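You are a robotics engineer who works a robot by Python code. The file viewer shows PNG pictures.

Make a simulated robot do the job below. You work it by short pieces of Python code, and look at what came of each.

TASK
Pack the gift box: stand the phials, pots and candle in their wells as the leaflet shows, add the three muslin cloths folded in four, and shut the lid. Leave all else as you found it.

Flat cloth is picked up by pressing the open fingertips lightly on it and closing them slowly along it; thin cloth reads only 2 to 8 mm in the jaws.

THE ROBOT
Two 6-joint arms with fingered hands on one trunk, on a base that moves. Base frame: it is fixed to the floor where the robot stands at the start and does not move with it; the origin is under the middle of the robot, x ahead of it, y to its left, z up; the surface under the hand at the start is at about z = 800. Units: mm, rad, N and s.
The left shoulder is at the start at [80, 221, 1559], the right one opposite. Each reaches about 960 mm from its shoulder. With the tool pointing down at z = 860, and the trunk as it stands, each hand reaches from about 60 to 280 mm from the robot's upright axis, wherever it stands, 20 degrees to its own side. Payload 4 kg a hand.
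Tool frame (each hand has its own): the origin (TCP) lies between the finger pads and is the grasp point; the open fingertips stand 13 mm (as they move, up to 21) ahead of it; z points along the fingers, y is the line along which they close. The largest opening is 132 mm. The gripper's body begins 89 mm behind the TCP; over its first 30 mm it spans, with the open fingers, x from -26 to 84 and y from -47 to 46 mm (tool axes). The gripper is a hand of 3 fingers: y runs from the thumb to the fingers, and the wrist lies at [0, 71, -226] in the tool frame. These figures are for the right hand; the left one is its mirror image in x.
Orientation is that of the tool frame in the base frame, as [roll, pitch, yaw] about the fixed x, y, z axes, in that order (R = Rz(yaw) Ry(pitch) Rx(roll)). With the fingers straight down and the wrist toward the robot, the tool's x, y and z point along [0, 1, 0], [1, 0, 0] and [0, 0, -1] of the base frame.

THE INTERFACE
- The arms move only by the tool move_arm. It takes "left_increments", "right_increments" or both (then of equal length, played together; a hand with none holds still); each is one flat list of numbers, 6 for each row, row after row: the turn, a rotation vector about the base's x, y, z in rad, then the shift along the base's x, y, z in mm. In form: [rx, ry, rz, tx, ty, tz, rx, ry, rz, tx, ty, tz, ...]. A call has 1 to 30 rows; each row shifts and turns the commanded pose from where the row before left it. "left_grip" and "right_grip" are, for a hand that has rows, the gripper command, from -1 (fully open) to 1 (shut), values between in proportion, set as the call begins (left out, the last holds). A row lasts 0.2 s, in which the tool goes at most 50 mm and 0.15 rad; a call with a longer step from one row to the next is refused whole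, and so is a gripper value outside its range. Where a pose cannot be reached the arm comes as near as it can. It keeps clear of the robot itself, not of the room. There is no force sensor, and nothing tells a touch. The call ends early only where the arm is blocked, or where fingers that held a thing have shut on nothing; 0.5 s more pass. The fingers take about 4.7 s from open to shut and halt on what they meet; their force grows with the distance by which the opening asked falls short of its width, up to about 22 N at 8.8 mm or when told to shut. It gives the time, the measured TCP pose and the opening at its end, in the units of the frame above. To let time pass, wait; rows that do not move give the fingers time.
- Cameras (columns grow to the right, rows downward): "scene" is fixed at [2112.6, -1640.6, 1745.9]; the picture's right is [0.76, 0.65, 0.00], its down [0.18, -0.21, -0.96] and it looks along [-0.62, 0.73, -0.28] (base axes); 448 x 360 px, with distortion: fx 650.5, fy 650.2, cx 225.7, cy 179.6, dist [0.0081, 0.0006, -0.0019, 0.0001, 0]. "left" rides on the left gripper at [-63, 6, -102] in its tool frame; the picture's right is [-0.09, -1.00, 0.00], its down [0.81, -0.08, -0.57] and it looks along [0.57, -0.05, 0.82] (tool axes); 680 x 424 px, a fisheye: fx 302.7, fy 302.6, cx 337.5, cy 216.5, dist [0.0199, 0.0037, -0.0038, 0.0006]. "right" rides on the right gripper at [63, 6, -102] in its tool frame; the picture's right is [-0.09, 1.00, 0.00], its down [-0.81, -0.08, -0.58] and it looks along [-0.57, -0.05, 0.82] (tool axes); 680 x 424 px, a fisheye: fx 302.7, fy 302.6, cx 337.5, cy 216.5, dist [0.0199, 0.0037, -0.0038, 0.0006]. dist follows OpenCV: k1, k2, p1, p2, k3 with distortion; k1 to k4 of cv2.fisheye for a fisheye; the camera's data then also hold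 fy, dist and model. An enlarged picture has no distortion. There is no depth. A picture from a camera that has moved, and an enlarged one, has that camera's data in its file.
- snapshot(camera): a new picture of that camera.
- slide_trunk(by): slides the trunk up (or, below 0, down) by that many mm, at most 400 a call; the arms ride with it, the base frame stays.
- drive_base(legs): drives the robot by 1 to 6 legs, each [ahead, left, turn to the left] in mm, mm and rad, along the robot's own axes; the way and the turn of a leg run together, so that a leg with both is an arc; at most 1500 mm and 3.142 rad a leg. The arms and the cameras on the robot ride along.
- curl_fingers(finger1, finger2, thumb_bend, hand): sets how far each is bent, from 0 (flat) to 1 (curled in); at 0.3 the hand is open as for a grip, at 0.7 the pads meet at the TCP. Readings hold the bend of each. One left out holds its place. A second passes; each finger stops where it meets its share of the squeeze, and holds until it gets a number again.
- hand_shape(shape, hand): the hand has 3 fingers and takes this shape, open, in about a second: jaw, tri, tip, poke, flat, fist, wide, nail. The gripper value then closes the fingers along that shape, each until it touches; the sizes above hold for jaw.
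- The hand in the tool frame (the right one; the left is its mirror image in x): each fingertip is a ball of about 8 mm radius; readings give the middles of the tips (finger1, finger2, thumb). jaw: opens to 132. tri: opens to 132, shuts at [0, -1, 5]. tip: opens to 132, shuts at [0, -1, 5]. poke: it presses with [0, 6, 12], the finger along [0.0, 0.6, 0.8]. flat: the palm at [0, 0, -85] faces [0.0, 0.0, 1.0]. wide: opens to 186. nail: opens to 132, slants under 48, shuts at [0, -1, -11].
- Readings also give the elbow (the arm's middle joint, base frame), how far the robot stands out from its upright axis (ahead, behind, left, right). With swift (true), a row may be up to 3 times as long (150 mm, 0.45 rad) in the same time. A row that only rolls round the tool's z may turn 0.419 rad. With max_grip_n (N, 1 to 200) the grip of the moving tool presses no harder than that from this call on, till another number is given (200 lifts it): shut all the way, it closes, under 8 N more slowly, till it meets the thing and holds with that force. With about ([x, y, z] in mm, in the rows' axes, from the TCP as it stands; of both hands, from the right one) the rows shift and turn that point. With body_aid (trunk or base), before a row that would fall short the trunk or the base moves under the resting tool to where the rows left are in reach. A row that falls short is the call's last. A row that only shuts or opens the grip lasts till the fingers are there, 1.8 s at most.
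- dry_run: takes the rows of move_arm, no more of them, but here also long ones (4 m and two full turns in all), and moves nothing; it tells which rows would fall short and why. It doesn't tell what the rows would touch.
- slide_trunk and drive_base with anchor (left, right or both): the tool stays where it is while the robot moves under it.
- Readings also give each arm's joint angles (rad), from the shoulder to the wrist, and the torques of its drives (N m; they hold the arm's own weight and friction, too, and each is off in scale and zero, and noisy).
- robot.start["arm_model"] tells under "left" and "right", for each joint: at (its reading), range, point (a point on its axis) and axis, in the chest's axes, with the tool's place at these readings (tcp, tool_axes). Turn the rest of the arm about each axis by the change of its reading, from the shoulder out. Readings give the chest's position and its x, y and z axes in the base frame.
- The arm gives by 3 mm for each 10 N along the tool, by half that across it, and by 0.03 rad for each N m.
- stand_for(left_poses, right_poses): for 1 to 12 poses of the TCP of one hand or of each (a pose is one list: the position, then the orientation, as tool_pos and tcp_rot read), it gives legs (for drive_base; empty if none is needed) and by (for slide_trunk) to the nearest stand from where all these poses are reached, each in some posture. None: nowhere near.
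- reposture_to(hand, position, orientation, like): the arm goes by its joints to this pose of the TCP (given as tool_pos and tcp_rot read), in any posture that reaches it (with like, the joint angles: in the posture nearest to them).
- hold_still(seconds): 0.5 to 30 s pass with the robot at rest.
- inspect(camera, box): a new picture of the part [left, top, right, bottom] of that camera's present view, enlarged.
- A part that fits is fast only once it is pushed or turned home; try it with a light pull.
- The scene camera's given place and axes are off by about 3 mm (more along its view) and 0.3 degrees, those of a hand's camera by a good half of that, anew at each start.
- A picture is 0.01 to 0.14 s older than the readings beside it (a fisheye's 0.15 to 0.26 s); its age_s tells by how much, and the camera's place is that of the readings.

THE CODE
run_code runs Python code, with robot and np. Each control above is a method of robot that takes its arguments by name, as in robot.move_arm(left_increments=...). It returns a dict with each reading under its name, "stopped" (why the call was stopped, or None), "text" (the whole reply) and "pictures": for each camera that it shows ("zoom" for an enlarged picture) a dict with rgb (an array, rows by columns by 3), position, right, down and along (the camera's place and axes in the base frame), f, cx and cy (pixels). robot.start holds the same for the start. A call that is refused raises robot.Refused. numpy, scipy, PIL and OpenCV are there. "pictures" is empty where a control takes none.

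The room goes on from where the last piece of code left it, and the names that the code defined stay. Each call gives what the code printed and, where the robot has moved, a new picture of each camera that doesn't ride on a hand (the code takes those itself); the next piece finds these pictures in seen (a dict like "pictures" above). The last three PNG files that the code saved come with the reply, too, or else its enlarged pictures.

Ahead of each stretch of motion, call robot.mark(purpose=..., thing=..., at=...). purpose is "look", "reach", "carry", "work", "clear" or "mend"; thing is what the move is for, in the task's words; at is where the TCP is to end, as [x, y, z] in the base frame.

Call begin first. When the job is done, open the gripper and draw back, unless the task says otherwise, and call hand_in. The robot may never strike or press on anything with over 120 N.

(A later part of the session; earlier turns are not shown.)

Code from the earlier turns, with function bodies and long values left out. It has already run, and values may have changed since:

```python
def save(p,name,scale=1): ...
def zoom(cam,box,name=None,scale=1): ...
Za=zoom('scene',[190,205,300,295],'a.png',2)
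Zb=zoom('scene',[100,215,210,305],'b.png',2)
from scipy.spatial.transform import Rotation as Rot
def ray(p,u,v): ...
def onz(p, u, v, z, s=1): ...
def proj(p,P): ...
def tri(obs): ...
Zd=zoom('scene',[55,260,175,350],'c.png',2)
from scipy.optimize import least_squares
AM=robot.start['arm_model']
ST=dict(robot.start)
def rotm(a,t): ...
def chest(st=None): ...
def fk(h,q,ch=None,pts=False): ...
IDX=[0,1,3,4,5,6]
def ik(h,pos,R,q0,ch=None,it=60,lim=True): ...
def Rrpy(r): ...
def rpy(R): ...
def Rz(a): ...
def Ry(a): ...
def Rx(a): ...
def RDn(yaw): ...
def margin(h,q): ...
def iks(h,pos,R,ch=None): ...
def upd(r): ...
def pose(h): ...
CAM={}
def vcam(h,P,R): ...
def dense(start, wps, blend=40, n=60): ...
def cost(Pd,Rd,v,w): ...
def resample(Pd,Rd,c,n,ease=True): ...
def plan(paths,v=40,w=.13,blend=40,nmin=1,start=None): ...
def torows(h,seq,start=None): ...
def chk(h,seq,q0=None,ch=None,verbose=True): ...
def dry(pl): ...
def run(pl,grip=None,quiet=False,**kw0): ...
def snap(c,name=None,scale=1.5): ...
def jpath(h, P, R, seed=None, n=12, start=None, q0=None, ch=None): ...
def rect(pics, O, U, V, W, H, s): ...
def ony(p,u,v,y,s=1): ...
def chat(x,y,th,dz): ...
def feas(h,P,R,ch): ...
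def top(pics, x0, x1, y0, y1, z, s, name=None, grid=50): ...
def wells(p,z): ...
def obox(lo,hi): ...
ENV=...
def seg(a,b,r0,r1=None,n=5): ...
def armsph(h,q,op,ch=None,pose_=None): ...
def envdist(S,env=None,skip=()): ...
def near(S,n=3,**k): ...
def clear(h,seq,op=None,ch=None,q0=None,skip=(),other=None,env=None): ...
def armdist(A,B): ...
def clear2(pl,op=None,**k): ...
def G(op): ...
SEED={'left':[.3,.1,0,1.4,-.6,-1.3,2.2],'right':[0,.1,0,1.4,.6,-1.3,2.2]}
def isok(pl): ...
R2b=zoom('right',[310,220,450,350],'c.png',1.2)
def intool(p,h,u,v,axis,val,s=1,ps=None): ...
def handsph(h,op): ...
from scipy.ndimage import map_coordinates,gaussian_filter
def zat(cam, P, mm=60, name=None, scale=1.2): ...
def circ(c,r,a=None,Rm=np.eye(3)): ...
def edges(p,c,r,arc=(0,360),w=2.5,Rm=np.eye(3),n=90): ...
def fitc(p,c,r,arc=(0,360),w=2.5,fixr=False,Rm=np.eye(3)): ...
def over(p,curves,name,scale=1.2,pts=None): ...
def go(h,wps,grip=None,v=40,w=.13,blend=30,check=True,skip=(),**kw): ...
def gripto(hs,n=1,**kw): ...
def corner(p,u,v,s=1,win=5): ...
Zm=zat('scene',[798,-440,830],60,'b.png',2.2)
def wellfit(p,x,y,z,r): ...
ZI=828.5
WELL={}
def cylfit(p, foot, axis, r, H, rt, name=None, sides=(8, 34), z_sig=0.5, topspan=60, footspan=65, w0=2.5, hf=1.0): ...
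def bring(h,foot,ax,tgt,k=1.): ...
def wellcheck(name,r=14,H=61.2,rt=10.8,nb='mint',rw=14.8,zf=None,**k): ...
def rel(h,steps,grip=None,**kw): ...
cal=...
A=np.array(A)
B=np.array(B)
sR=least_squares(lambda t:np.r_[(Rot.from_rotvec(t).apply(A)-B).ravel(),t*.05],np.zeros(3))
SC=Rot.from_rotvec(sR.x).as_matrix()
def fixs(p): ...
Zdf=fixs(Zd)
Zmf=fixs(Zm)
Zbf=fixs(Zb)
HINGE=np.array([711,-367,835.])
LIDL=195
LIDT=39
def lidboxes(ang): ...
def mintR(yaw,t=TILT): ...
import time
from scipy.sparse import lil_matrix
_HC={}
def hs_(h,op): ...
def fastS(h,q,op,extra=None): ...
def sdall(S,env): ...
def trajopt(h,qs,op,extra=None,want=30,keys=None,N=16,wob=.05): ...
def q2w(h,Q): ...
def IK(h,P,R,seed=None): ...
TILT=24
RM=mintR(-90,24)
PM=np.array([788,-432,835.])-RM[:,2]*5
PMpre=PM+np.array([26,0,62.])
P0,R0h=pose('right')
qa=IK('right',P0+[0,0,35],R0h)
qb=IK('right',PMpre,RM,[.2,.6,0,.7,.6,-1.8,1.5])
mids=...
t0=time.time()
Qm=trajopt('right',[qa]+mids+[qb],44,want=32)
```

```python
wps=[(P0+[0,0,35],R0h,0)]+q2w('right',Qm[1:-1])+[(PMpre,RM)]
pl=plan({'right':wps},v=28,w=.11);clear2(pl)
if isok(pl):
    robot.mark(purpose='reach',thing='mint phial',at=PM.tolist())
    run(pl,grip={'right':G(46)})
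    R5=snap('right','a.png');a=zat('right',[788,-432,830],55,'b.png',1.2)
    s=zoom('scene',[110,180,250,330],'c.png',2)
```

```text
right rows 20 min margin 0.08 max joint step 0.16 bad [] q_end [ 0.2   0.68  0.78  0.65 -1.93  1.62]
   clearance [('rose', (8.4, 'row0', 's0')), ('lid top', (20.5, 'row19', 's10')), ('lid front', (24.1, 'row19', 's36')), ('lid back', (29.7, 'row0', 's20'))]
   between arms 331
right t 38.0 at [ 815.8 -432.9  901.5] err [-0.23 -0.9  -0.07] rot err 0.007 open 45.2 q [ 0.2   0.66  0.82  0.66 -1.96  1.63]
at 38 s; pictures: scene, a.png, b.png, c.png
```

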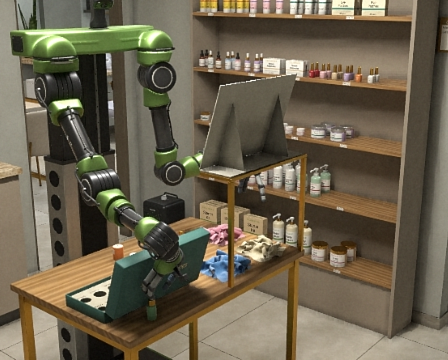

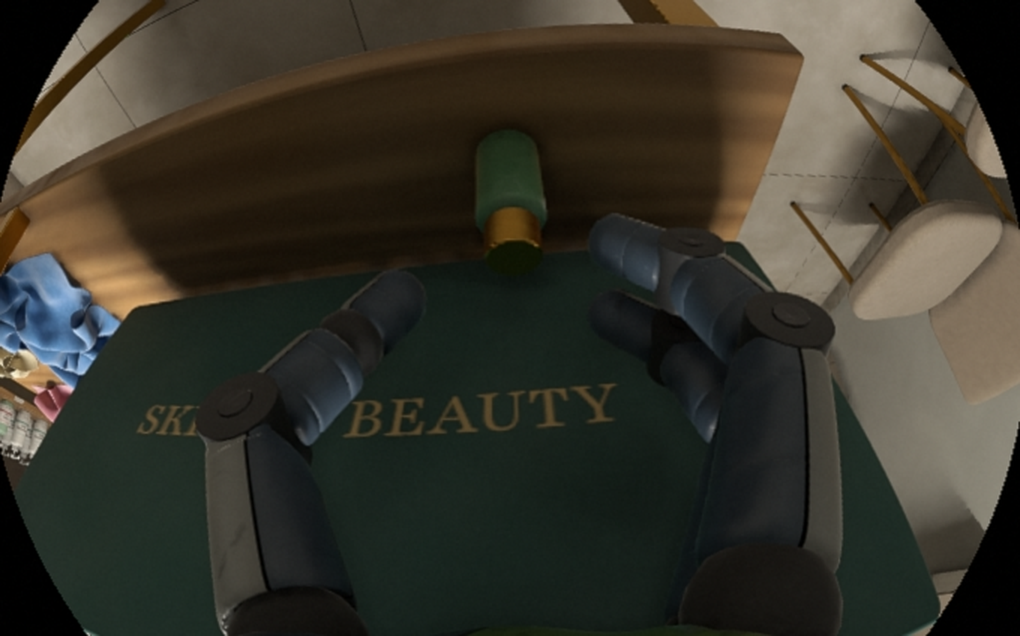

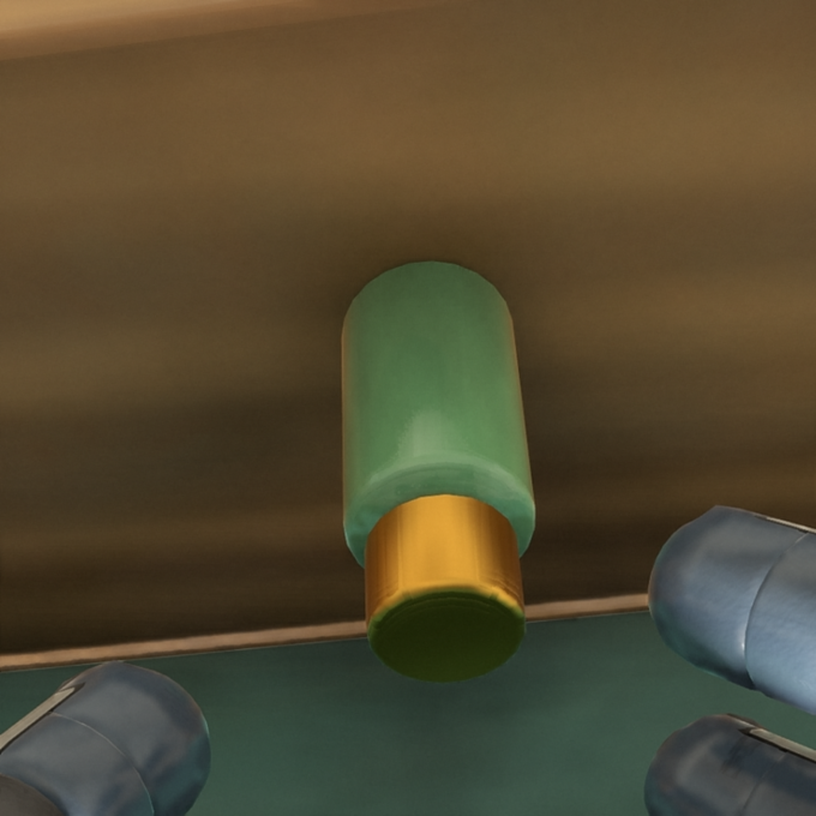

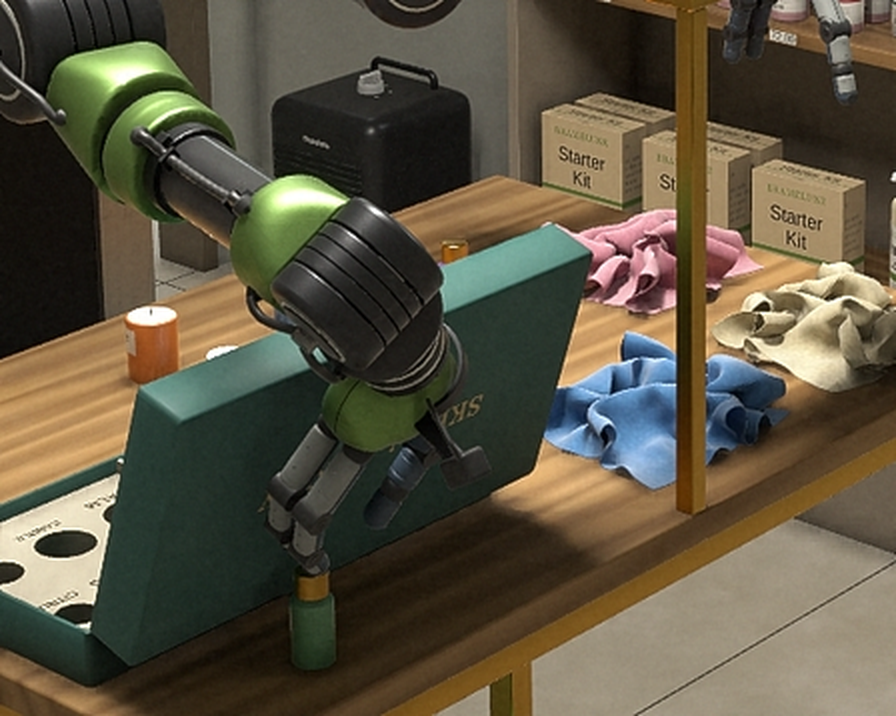

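```python
foot,ax=cylfit(a,[788,-432,800],[0,0,1],14,61.2,10.8,'a.png',w0=4,z_sig=.3)
print('lid lower edge',ony(R5,740,241,-548,1.5),ony(R5,137,307,-186,1.5),'top edge',ony(R5,938,610,-548,1.5))
mid=foot+ax*30;mid[2]=835
PM=mid-RM[:,2]*5-RM[:,1]*1.2
pl=plan({'right':[(PM,RM)]},v=18);qs,_=clear('right',pl['right'],46)
_,_,Pj,Aj=fk('right',qs[-1],pts=True);print(Pj[5],Aj[5],near(np.array([np.r_[Pj[5]+Aj[5]*s_*58,10] for s_ in(1,-1)])))
```

```text
foot [ 786.24 -433.47  801.87] lean deg [-1.87 -0.1 ] top [ 784.24 -433.57  863.03] res 0.05
lid lower edge [ 749.07 -548.    831.13] [ 741.11 -186.    831.63] top edge [ 805.02 -548.   1006.04]
right rows 5 min margin 0.08 max joint step 0.05 bad [] q_end [ 0.21  0.63  0.69  0.62 -1.82  1.52]
   clearance [('lid top', (11.9, 'row4', 's10')), ('lid front', (13.1, 'row4', 's54')), ('lid back', (20.0, 'row4', 's10')), ('table', (22.1, 'row4', 's0'))]
[ 878.99 -503.06 1045.57] [-0.31 -0.76 -0.57] [('lid top', (44.1, 0)), ('lid front', (44.1, 0)), ('lid r', (44.1, 0))]
at 38 s; pictures: a.png
```

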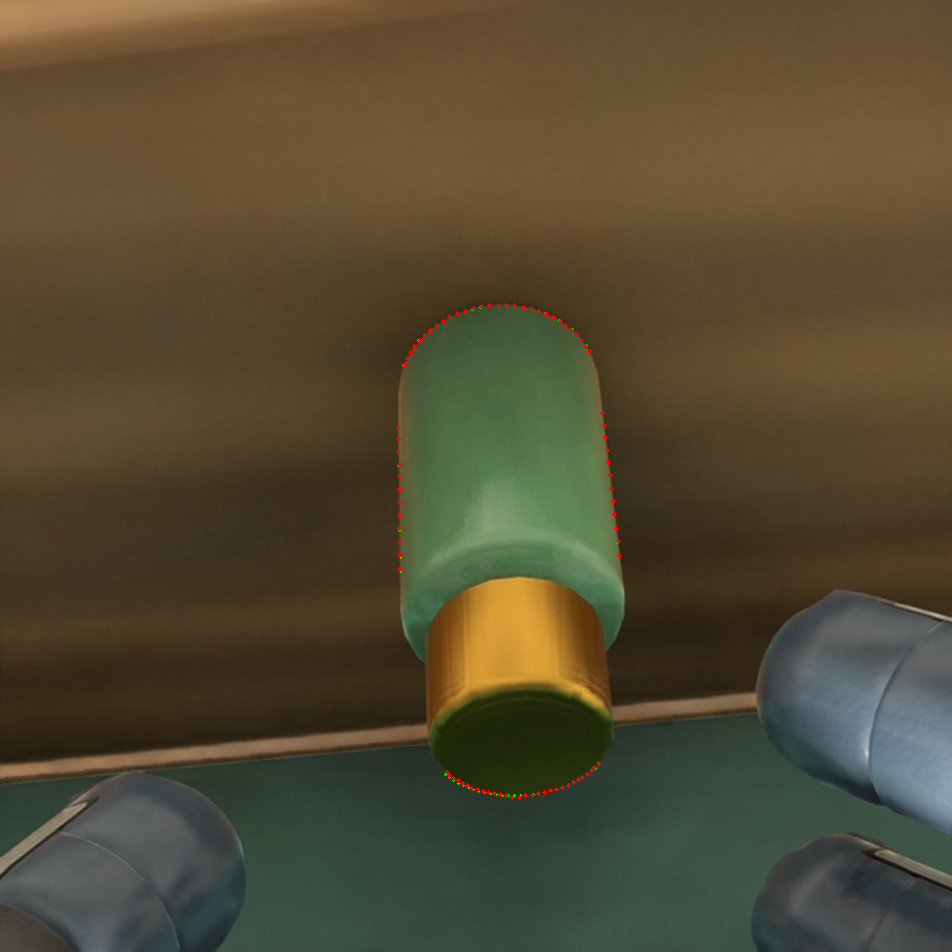

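```python
PM=np.array([785.7,-433.5,835])-RM[:,2]*5-RM[:,1]*1.2
go('right',[(PM,RM)],v=18,check=False)
a=zat('right',[786,-433,835],55)
foot,ax=cylfit(a,[785.5,-433.5,800],[0,0,1],14,62,10.8,'a.png',w0=3,z_sig=.3)
P,R=pose('right');print([P+R@np.array(t) for t in ST['right_fingertips']])
s=zoom('scene',[120,220,210,330],'c.png',2)
```

```text
right t 39.5 at [ 788.2 -431.7  839.1] err [ 0.47  0.6  -0.47] rot err 0.005 open 45.2 q [ 0.21  0.61  0.73  0.63 -1.83  1.53]
foot [ 787.76 -432.93  800.15] lean deg [-2.1 -0.3] top [ 785.5  -433.26  862.11] res 0.08
[array([ 795.97, -461.79,  829.15]), array([ 775.23, -462.06,  839.37]), array([ 786.34, -399.28,  835.27])]
at 40 s; pictures: scene, a.png, c.png
```

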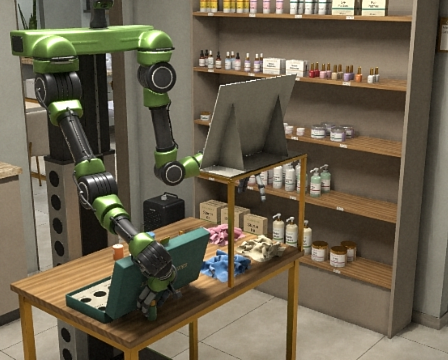

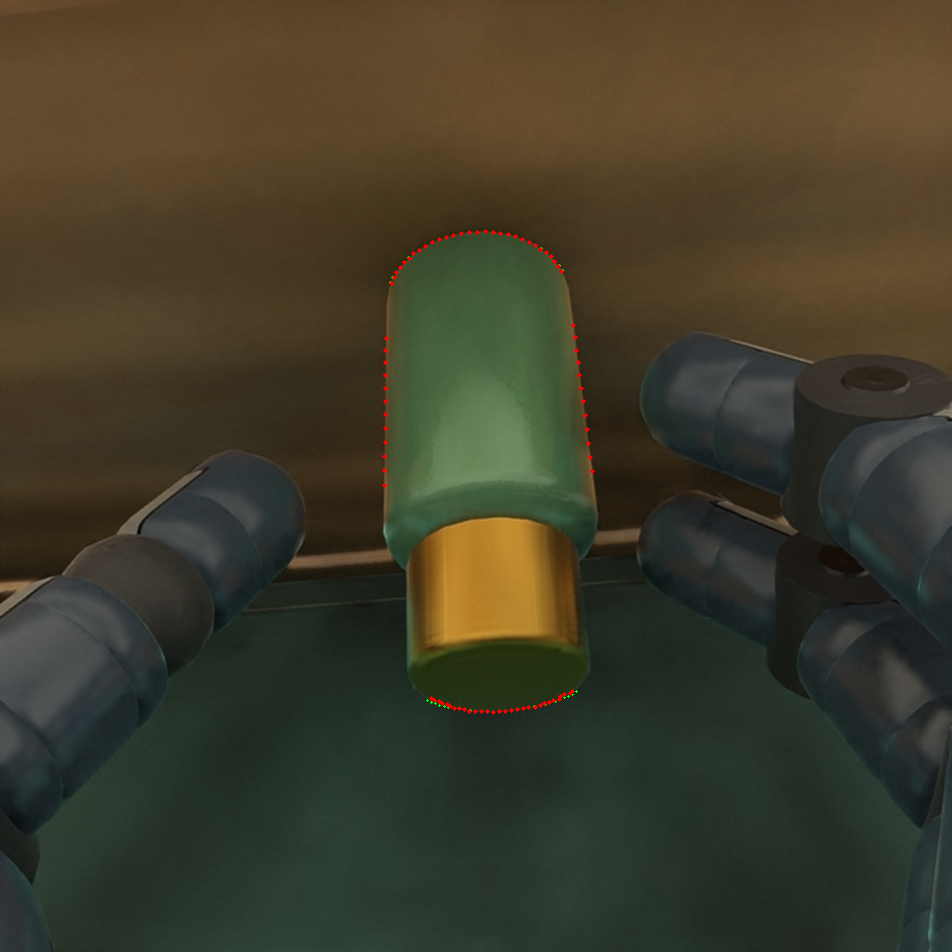

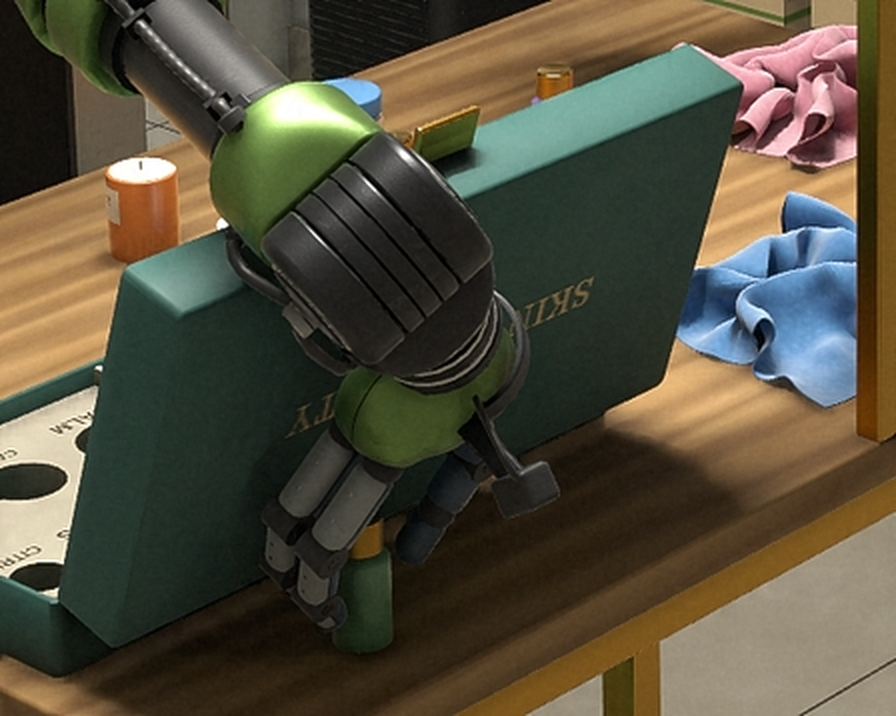

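```python
for H in(61.5,62,62.5): cylfit(a,[787,-433,800],[0,0,1],14,H,11,None,w0=2,z_sig=.3,hf=.2)
gripto({'right':1},max_grip_n=10)
a=zat('right',[786,-433,835],55)
foot,ax=cylfit(a,[787,-432,800],[0,0,1],14,62,11,'a.png',w0=3,z_sig=.3,hf=.2,sides=(3,16))
s=zoom('scene',[130,260,190,330],'c.png',2)
```

```text
foot [ 787.28 -432.96  800.6 ] lean deg [-1.14 -0.19] top [ 786.06 -433.16  862.08] res 0.06
foot [ 786.71 -432.95  800.13] lean deg [-0.07 -0.15] top [ 786.64 -433.12  862.13] res 0.04
code33:14: RuntimeWarning: invalid value encountered in arccos
  an=np.arccos(r/D);L=[circ(t[:3]+ax*hf,r+dr,np.radians(np.linspace(-footspan,footspan,30)),Rm),circ(t[:3]+ax*H,rt+dr,np.radians(np.linspace(180-topspan,180+topspan,30)),Rm)]
foot [ 786.22 -432.95  799.76] lean deg [ 1.15 -0.18] top [ 787.48 -433.15  862.24] res 0.05
right t 41.6 opening 22.2 tips [[11.8, 18.1, 4.7], [-11.9, 18.2, 4.7], [-0.5, -19.3, 4.1]] at [788.4, -431.5, 839.2] None
foot [ 786.39 -431.55  802.89] lean deg [3.74 0.5 ] top [ 790.43 -431.01  864.75] res 0.09
at 42 s; pictures: scene, a.png, c.png
```

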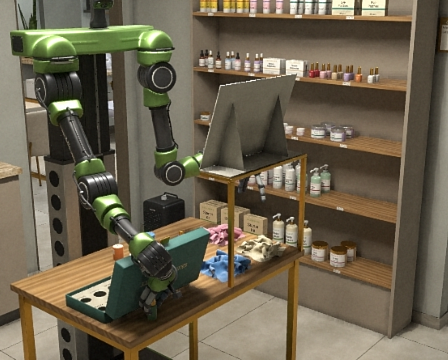

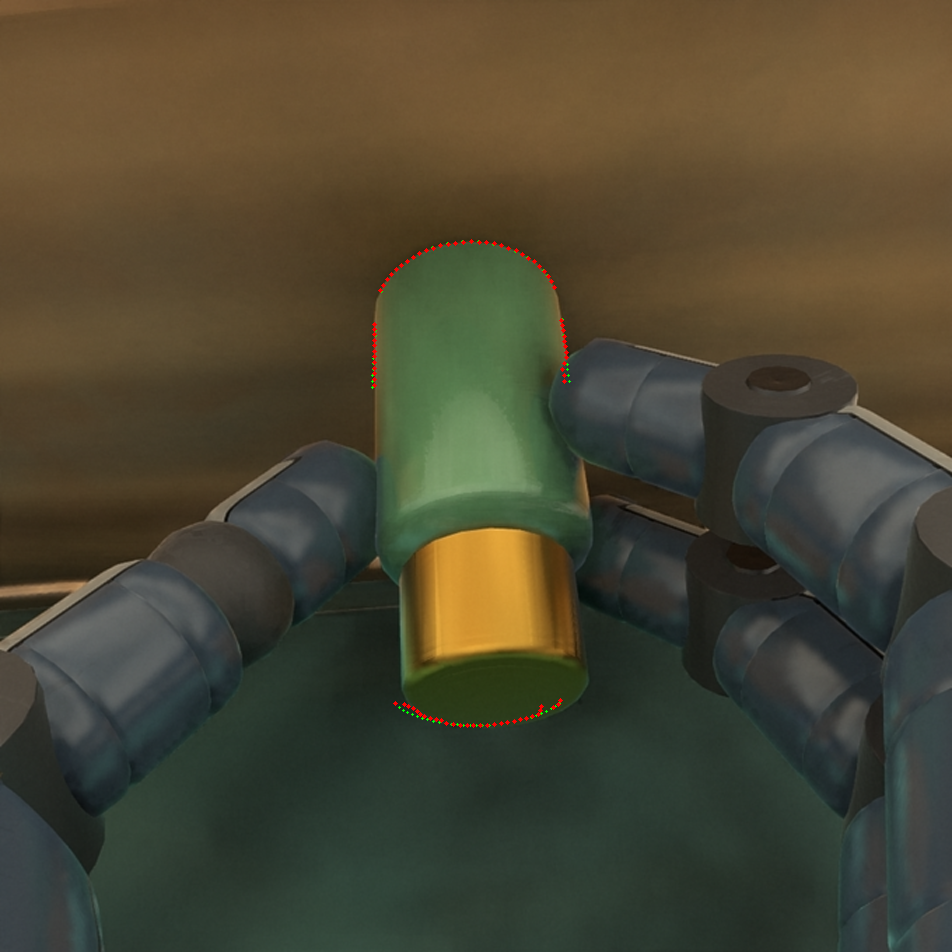

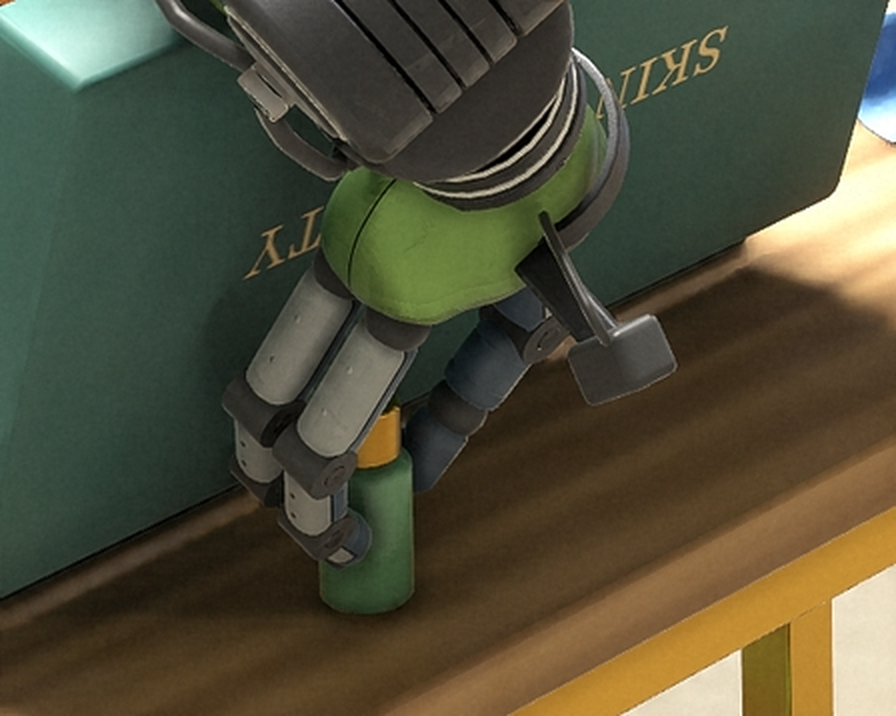

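```python
P0,R0h=pose('right');foot=np.array([786.4,-431.7,801]);ax=np.array([.02,0,1.])
FT={'foot':R0h.T@(foot-P0),'ax':R0h.T@ax/np.linalg.norm(ax)}
ex=np.array([np.r_[FT['foot']+FT['ax']*hh,16] for hh in(10,30,50)])
RWm=mintR(-174,24);Ph=WELL['mint']+[0,0,16]-RWm@FT['foot']
qa=IK('right',P0+[22,0,52],R0h,ST['right_joint angles']);qb=IK('right',Ph+[-4,0,25],RWm,[.47,-.19,0,1.8,.67,-1.17,2.7])
Qb=trajopt('right',[qa]+list(Qm[::-1][2:-3])+[qb],22,ex,want=28,N=18)
for q in Qb:
    S,p,R=fastS('right',q,22,ex);print(q[IDX],p.round(),R[:,2],near(S,1))
```

```text
[ 0.2   0.66  0.79  0.65 -1.92  1.61] [ 810. -431.  891.] [-0.41  0.   -0.91] [('lid top', (18.2, 10))]
[ 0.19  0.64  0.91  0.66 -1.91  1.67] [ 831. -431.  913.] [-0.34 -0.01 -0.94] [('lid top', (25.3, 15))]
[ 0.19  0.62  1.04  0.67 -1.9   1.73] [ 846. -431.  938.] [-0.27 -0.02 -0.96] [('lid top', (27.6, 15))]
[ 0.18  0.59  1.17  0.67 -1.9   1.79] [ 857. -430.  963.] [-0.21 -0.03 -0.98] [('lid top', (27.6, 15))]
[ 0.19  0.56  1.3   0.68 -1.9   1.85] [ 861. -431.  989.] [-0.14 -0.04 -0.99] [('lid top', (28.7, 12))]
[ 0.19  0.53  1.44  0.69 -1.9   1.91] [ 859. -431. 1013.] [-0.08 -0.04 -1.  ] [('lid top', (27.6, 10))]
[ 0.2   0.49  1.57  0.7  -1.91  1.98] [ 852. -432. 1036.] [-0.03 -0.04 -1.  ] [('lid top', (27.7, 10))]
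[ 0.21  0.45  1.7   0.71 -1.91  2.05] [ 839. -432. 1055.] [ 0.01 -0.03 -1.  ] [('lid top', (29.5, 47))]
[ 0.23  0.4   1.82  0.72 -1.91  2.13] [ 822. -433. 1071.] [ 0.04 -0.02 -1.  ] [('lid top', (27.7, 47))]
[ 0.24  0.35  1.93  0.73 -1.91  2.2 ] [ 802. -434. 1083.] [ 0.06 -0.   -1.  ] [('lid front', (30.7, 47))]
[ 0.26  0.31  2.02  0.73 -1.9   2.28] [ 781. -435. 1089.] [ 0.06  0.01 -1.  ] [('lid front', (30.7, 47))]
[ 0.29  0.26  2.1   0.74 -1.89  2.35] [ 760. -435. 1091.] [ 0.06  0.04 -1.  ] [('lid front', (27.8, 47))]
[ 0.31  0.2   2.15  0.74 -1.87  2.42] [ 741. -436. 1085.] [ 0.05  0.07 -1.  ] [('lid front', (26.8, 47))]
[ 0.34  0.15  2.17  0.74 -1.83  2.47] [ 725. -436. 1070.] [ 0.02  0.11 -0.99] [('lid front', (27.8, 47))]
[ 0.36  0.09  2.16  0.73 -1.78  2.52] [ 712. -436. 1049.] [-0.01  0.16 -0.99] [('lid front', (35.5, 47))]
[ 0.39  0.03  2.14  0.72 -1.71  2.57] [ 701. -436. 1024.] [-0.03  0.22 -0.98] [('lid front', (37.4, 22))]
[ 0.41 -0.02  2.1   0.71 -1.64  2.61] [ 691. -436.  996.] [-0.05  0.27 -0.96] [('lid front', (28.0, 25))]
[ 0.44 -0.07  2.06  0.7  -1.55  2.65] [ 681. -435.  967.] [-0.05  0.32 -0.95] [('lid front', (28.3, 25))]
[ 0.46 -0.12  2.01  0.69 -1.47  2.69] [ 672. -435.  938.] [-0.05  0.37 -0.93] [('rose', (38.0, 47))]
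[ 0.48 -0.16  1.96  0.68 -1.37  2.72] [ 663. -435.  908.] [-0.04  0.4  -0.91] [('rose', (18.8, 47))]
at 42 s; pictures: none, as the robot has not moved
```

```python
wps=[(P0+[22,0,52],R0h,0)]+q2w('right',Qb[1:-1])+[(Ph+[-4,0,25],RWm,10),(Ph,RWm)]
pl=plan({'right':wps},v=27,w=.11);clear2(pl)
if isok(pl):
    robot.mark(purpose='carry',thing='mint phial',at=(Ph-[0,0,35]).tolist())
    run(pl)
    P,R=pose('right');a=zat('right',P+[0,-5,-15],65,'a.png',1.4)
    s=zoom('scene',[70,220,170,330],'c.png',2)
```

```text
right rows 23 min margin 0.09 max joint step 0.15 bad [] q_end [ 0.48 -0.16  1.88  0.69 -1.31  2.68]
   clearance [('lid top', (14.2, 'row0', 's10')), ('lid front', (15.3, 'row0', 's37')), ('rose', (21.3, 'row22', 's10')), ('lid back', (31.7, 'row0', 's10'))]
   between arms 326
right t 46.8 at [ 666.1 -435.2  883.2] err [-0.72  0.04  0.5 ] rot err 0.004 open 20.1 q [ 0.48 -0.16  1.89  0.69 -1.32  2.68]
at 47 s; pictures: scene, a.png, c.png
```

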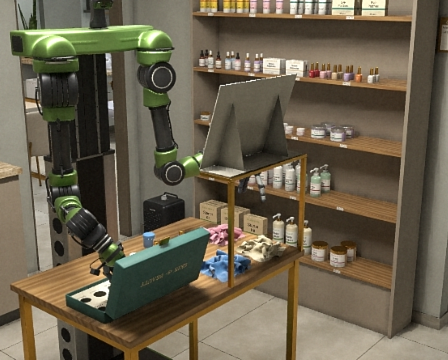

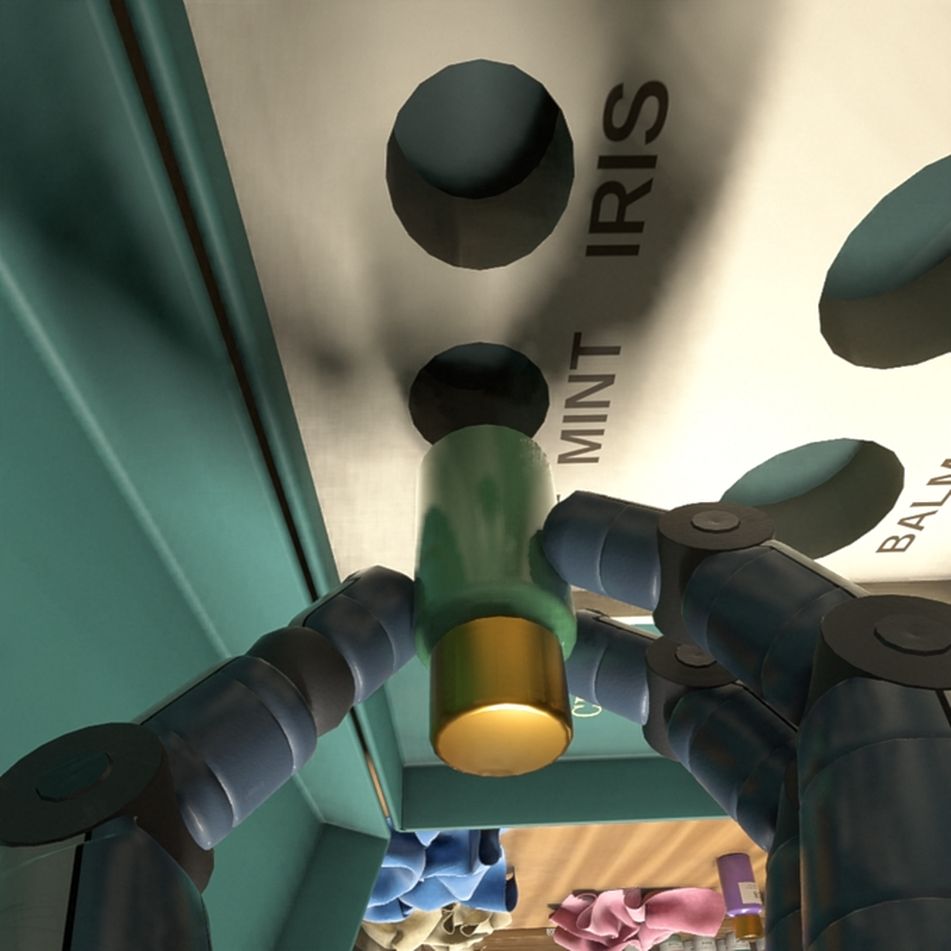

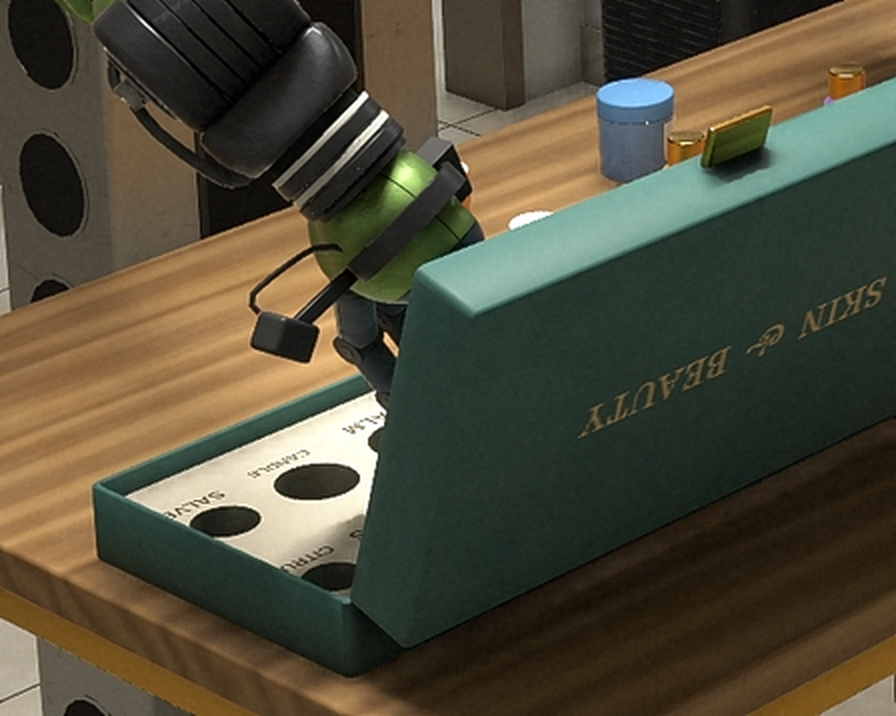

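```python
def cylfit(p,foot,axis,r,H,rt,name=None,sides=(3,20),tsides=None,z_sig=2,topspan=80,footspan=70,w0=2.5,hf=.2,quiet=False):
    im=gaussian_filter(p['rgb'].astype(float),(1,1,0));cam=np.array(p['position'])
    t=np.r_[foot,axis[0]/axis[2],axis[1]/axis[2]];t0=t.copy()
    def model(t,dr=0):
        ax=np.r_[t[3],t[4],1];ax/=np.linalg.norm(ax);v=cam-t[:3];e1=v-ax*(v@ax);D=np.linalg.norm(e1);e1/=D;e2=np.cross(ax,e1);Rm=np.stack([e1,e2,ax],1)
        L=[circ(t[:3]+ax*hf,r+dr,np.radians(np.linspace(-footspan,footspan,36)),Rm),circ(t[:3]+ax*H,rt+dr,np.radians(np.linspace(180-topspan,180+topspan,40)),Rm)]
        an=np.arccos(min(r/D,1))
        for hh in np.linspace(*sides,12): L.append(circ(t[:3]+ax*hh,r+dr,np.array([an,-an]),Rm))
        if tsides:
            an=np.arccos(min(rt/D,1))
            for hh in np.linspace(*tsides,10): L.append(circ(t[:3]+ax*hh,rt+dr,np.array([an,-an]),Rm))
        return np.vstack(L)
    for w in(w0,w0*.6,1.,.6):
        drs=np.arange(-w,w,.05);uv=np.array([proj(p,model(t,d_)) for d_ in drs])
        pr=np.stack([map_coordinates(im[...,k],[uv[...,1],uv[...,0]],order=1) for k in range(3)],-1)
        g=gaussian_filter(np.linalg.norm(np.gradient(pr,axis=0),axis=-1),(2,0));i=g.argmax(0);E=uv[i,np.arange(uv.shape[1])]
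        def res(t):
            a0=proj(p,model(t));a1=proj(p,model(t,1.))-a0
            return np.r_[((E-a0)*a1).sum(1)/(a1*a1).sum(1),(t[2]-t0[2])/z_sig*.15]
        s=least_squares(res,t,loss='cauchy',f_scale=.15 if w<1.1 else .5,x_scale=[1,1,1,.02,.02]);t=s.x
    if name: over(p,[model(t)],name,1.4,E)
    ax=np.r_[t[3],t[4],1];ax/=np.linalg.norm(ax)
    if not quiet: print('foot',t[:3],'lean deg',np.degrees(t[3:]),'top',t[:3]+ax*H,'res %.2f'%np.median(np.abs(s.fun)))
    return t[:3],ax
P,R=pose('right');b=zat('right',P+[0,0,-10],38)
f0=P+R@FT['foot'];print(f0)
for dz,l in((0,0),(0,.05),(2,-.05)):
    foot,ax=cylfit(b,f0+[0,0,dz],R@FT['ax']+[0,l,0],14,62,11,'a.png',tsides=(52,60),w0=3.5)
print('wells',fitc(a,WELL['mint'],14.8,(170,370),w=4)[:3],wellfit(a,*WELL['iris'][:2],ZI,14.8))
```

```text
[ 665.44 -433.34  845.  ]
foot [ 664.16 -435.87  846.3 ] lean deg [1.61 2.  ] top [ 665.9  -433.71  908.23] res 0.27
foot [ 664.25 -435.61  846.22] lean deg [1.51 1.84] top [ 665.89 -433.62  908.17] res 0.29
foot [ 665.59 -427.54  845.53] lean deg [ 0.11 -6.86] top [ 665.72 -434.91  907.09] res 0.08
wells (array([ 666.26, -433.3 ,  828.5 ]), 14.85, 0.05) (array([ 666.64, -477.3 ,  828.5 ]), 14.84, 0.05)
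at 47 s; pictures: a.png
```

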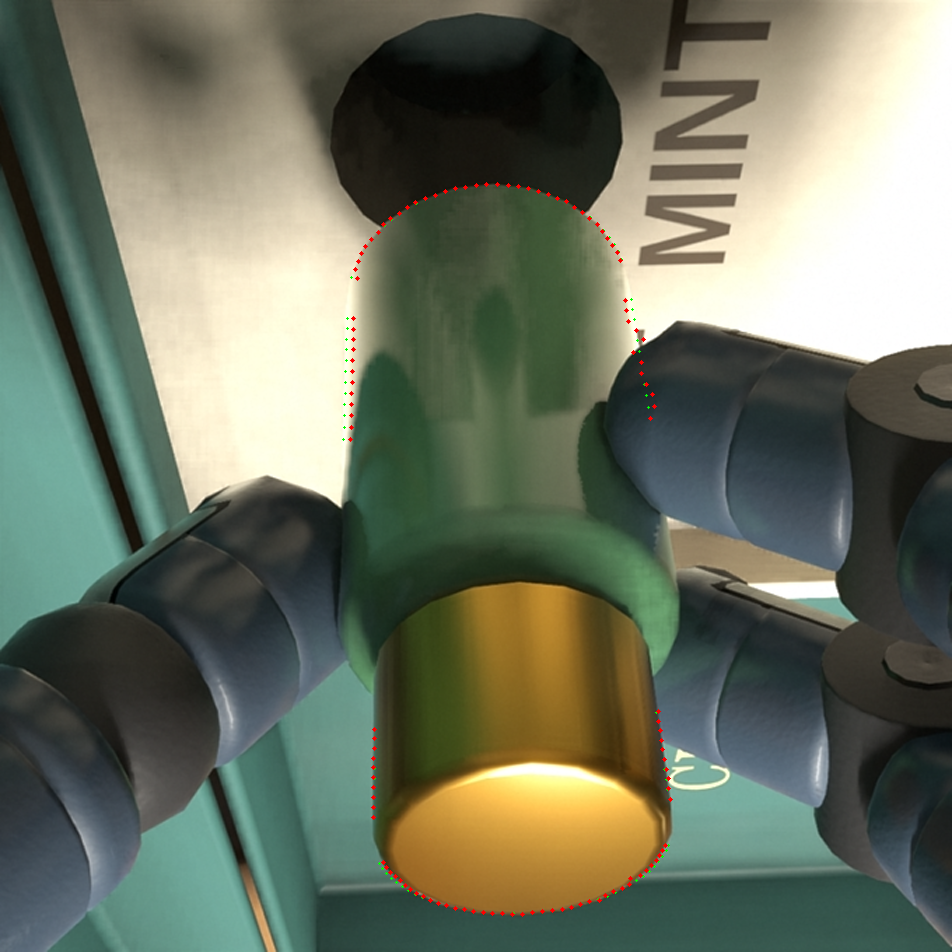

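```python
fi,ai=cylfit(R2b,[444.3,46.4,800],[0,0,1],14,62,11,None,sides=(3,36),tsides=(52,60),z_sig=.5)
def rimh(p,foot,ax,r=11,hs=np.arange(42,52,.1)):
    im=gaussian_filter(p['rgb'].astype(float),(1,1,0));v=np.array(p['position'])-foot;e1=v-ax*(v@ax);e1/=np.linalg.norm(e1);Rm=np.stack([e1,np.cross(ax,e1),ax],1)
    uv=np.array([proj(p,circ(foot+ax*h_,r,np.radians(np.linspace(-50,50,21)),Rm)) for h_ in hs])
    pr=np.stack([map_coordinates(im[...,k],[uv[...,1],uv[...,0]],order=1) for k in range(3)],-1)
    pr=pr/(pr.sum(-1,keepdims=True)+30)
    g=gaussian_filter(np.linalg.norm(np.gradient(pr,axis=0),axis=-1),(2,0));return hs[g.argmax(0)]
print('iris rim',rimh(R2b,fi,ai))
for l in(-.06,-.09,-.12,-.15):
    axi=np.array([0,l,1.]);f_=np.array([665.7,-434.7,907.1])-axi*61.6
    foot,ax=cylfit(b,f_,axi,14,62,11,'a.png',sides=(3,14),tsides=(52,60),w0=1.5,z_sig=5);print('   rim',np.median(rimh(b,foot,ax)))
```

```text
foot [445.42  46.83 799.98] lean deg [-2.76 -0.4 ] top [442.43  46.4  861.91] res 0.11
iris rim [46.5 46.4 46.2 46.2 46.5 46.5 46.1 46.  45.9 45.8 45.9 46.  46.  45.9 46.  46.  46.  46.1 46.2 46.2 46.2]
foot [ 665.43 -427.32  845.07] lean deg [ 0.34 -5.88] top [ 665.8  -433.64  906.74] res 0.09
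   rim 45.60000000000005
foot [ 665.62 -427.53  845.51] lean deg [ 0.08 -6.83] top [ 665.7  -434.87  907.07] res 0.07
   rim 46.10000000000006
foot [ 665.62 -427.54  845.54] lean deg [ 0.08 -6.89] top [ 665.7  -434.95  907.09] res 0.06
   rim 46.10000000000006
foot [ 665.62 -427.53  845.52] lean deg [ 0.08 -6.87] top [ 665.7  -434.91  907.08] res 0.06
   rim 46.10000000000006
at 47 s; pictures: a.png
```

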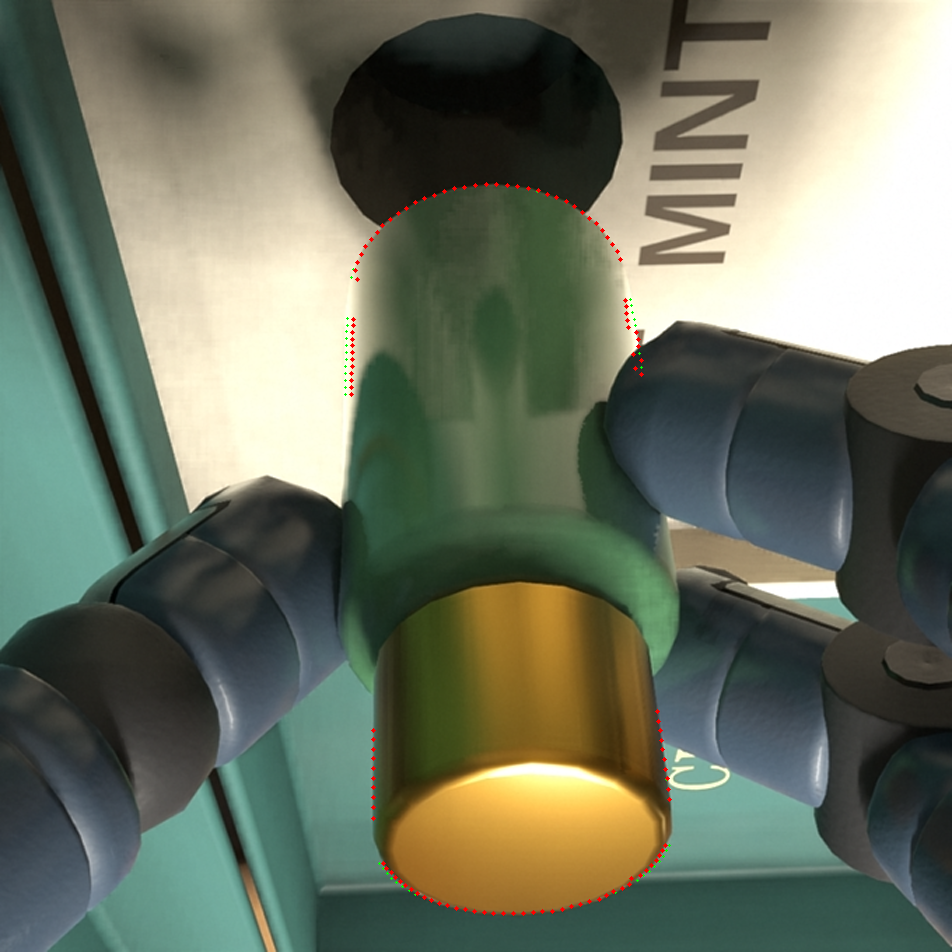

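```python
def campose(h,p):
    # tool pose from the picture's camera data (less noisy than the reading)
    c=CAM[h];A=np.stack([c['right'],c['down'],c['along']],1);B=np.stack([p['right'],p['down'],p['along']],1)
    R=Rot.from_matrix(B@A.T).as_matrix();return np.array(p['position'])-R@c['pos'],R
print(ST['right_fingertips'])
P,R=pose('right');ft=R.T@(foot-P);at=R.T@ax;k=(4.6-ft[2])/at[2];print('axis at tips level (tool)',ft+at*k,'h',k)
FT={'foot':ft,'ax':at}
Pn,Rn=bring('right',foot,ax,WELL['mint']+[0,0,3])
go('right',[(Pn,Rn)],v=9,w=.06,skip=('insert',))
P,R=pose('right');b=zat('right',P+[0,0,-10],38)
foot,ax=cylfit(b,P+R@ft,R@at,14,62,11,'a.png',sides=(3,14),tsides=(52,60),w0=1.5,z_sig=2)
wc,rr,e,_=fitc(b,WELL['mint'],14.8,(190,350),w=1.,fixr=True);print('well',wc,e,'offset',wc-foot)
```

```text
[[11.9, 18.3, 5.5], [-11.9, 17.2, 4.8], [-0.3, -19.9, 4.5]]
axis at tips level (tool) [-1.89  0.04  4.6 ] h 34.481192261668745
right rows 2 min margin 0.31 max joint step 0.06 bad [] q_end [ 0.4  -0.18  1.9   0.56 -1.24  2.69]
   clearance [('rose', (17.4, 'row1', 's10')), ('box b', (28.0, 'row1', 's20')), ('lid back', (30.0, 'row1', 's20')), ('lid r', (40.9, 'row0', 's46'))]
right t 47.8 at [ 666.9 -437.   869.7] err [ 0.19 -0.57 -0.12] rot err 0.006 open 20.7 q [ 0.41 -0.19  1.91  0.58 -1.24  2.68]
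foot [ 666.68 -434.04  831.34] lean deg [-0.54  0.72] top [ 666.1  -433.26  893.33] res 0.09
well [ 666.39 -434.58  828.5 ] 0.05 offset [-0.28 -0.54 -2.84]
at 48 s; pictures: scene, a.png
```

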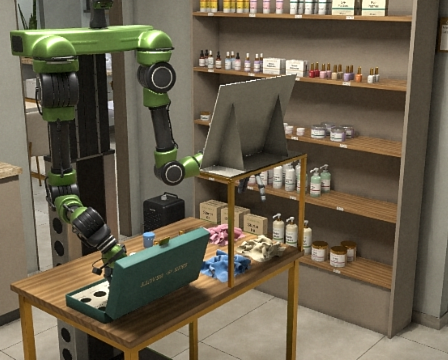

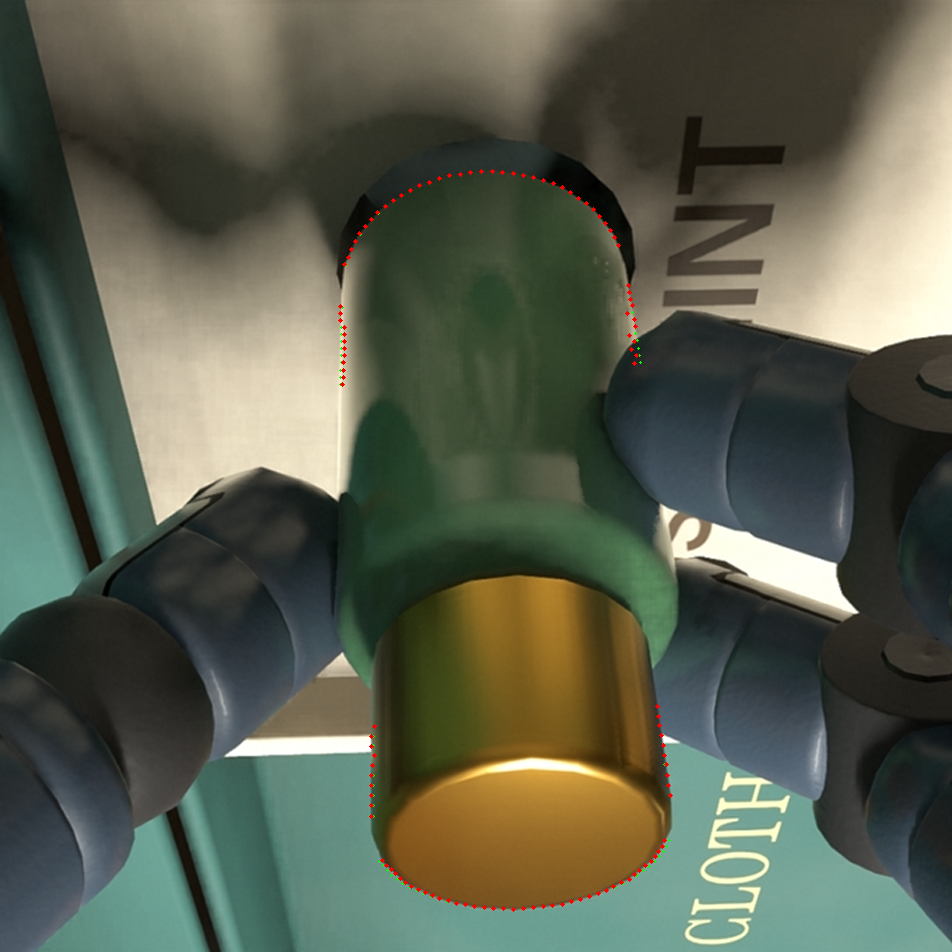

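```python
rel('right',[[-.25,-.4,-1.5],[0,0,-3.5],[0,0,-4]])
P,R=pose('right');b2=zat('right',P+[0,0,-10],38,'a.png',1.4)
```

```text
right t 48.9 at [666.9, -436.7, 861.0] rot [3.131, 0.302, -1.468] open 20.9 None
at 49 s; pictures: scene, a.png
```

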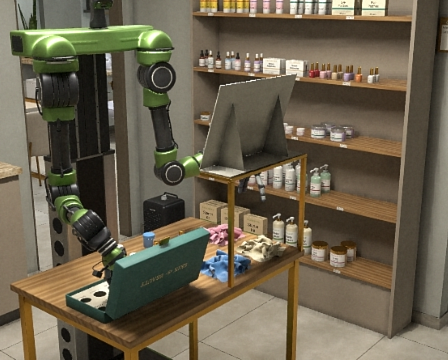

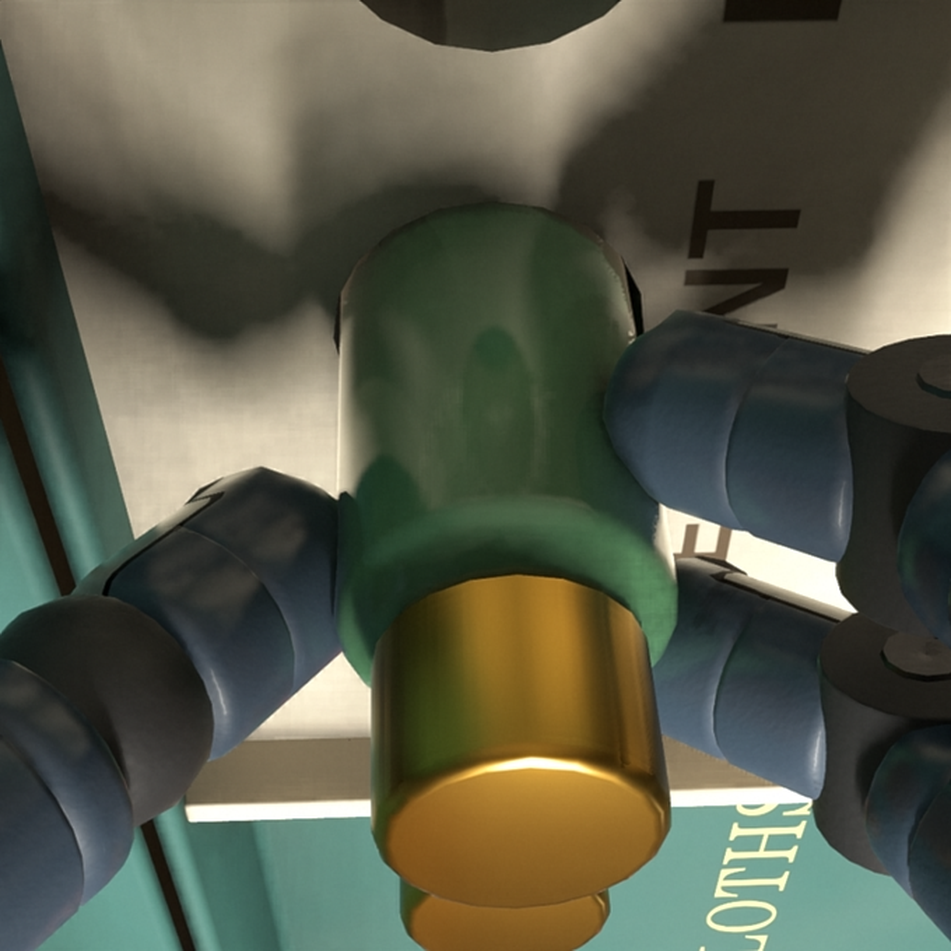

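```python
rel('right',[[0,0,-6],[0,0,-5],[0,0,-2.5]])
robot.mark(purpose='clear',thing='mint phial',at=pose('right')[0].tolist())
gripto({'right':G(38)})
P,R=pose('right');b2=zat('right',P+[0,0,0],60,'a.png',1.2)
Pn=np.array([444.3,46.6,859]);
for yaw in(-60,-70,-80,-90):
    q,ep,er=ik('right',Pn,RDn(yaw),SEED['right']);q2,ep2,_=ik('right',Pn+[0,0,70],RDn(yaw),SEED['right']);S=armsph('right',q,44)
    print(yaw,q[IDX],q2[IDX],ep,ep2,armdist(S,armsph('left',ST['left_joint angles'],132)),armdist(armsph('right',q2,44),armsph('left',ST['left_joint angles'],132)))
```

```text
right t 49.9 at [667.3, -436.9, 847.4] rot [3.131, 0.302, -1.468] open 20.9 None
right t 51.1 opening 37.0 tips [[12.1, 26.9, 5.4], [-11.9, 27.0, 5.5], [0.1, -27.7, 3.9]] at [667.4, -437.1, 847.4] None
-60 [-1.16  0.06  1.64  0.57 -1.29  2.16] [-1.16  0.08  1.82  0.55 -1.46  2.27] 0.04921550930334043 0.00030860774878247024 25.101831241596358 -6.430271120550557
-70 [-1.18  0.04  1.67  0.49 -1.19  2.34] [-1.18  0.06  1.85  0.46 -1.37  2.44] 0.00018284816156131502 0.00046509364048402034 24.659659819419147 -3.7785291637687948
-80 [-1.21  0.02  1.69  0.38 -1.11  2.54] [-1.21  0.04  1.87  0.35 -1.3   2.62] 0.00031967254440163305 0.000769040142545336 22.734929411962923 -0.7494874330925967
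-90 [-1.23  0.    1.71  0.25 -1.05  2.76] [-1.23  0.03  1.88  0.23 -1.25  2.81] 0.0006226875081342114 0.0014965194789026267 16.412902605746098 1.3092009784871692
at 51 s; pictures: scene, a.png
```

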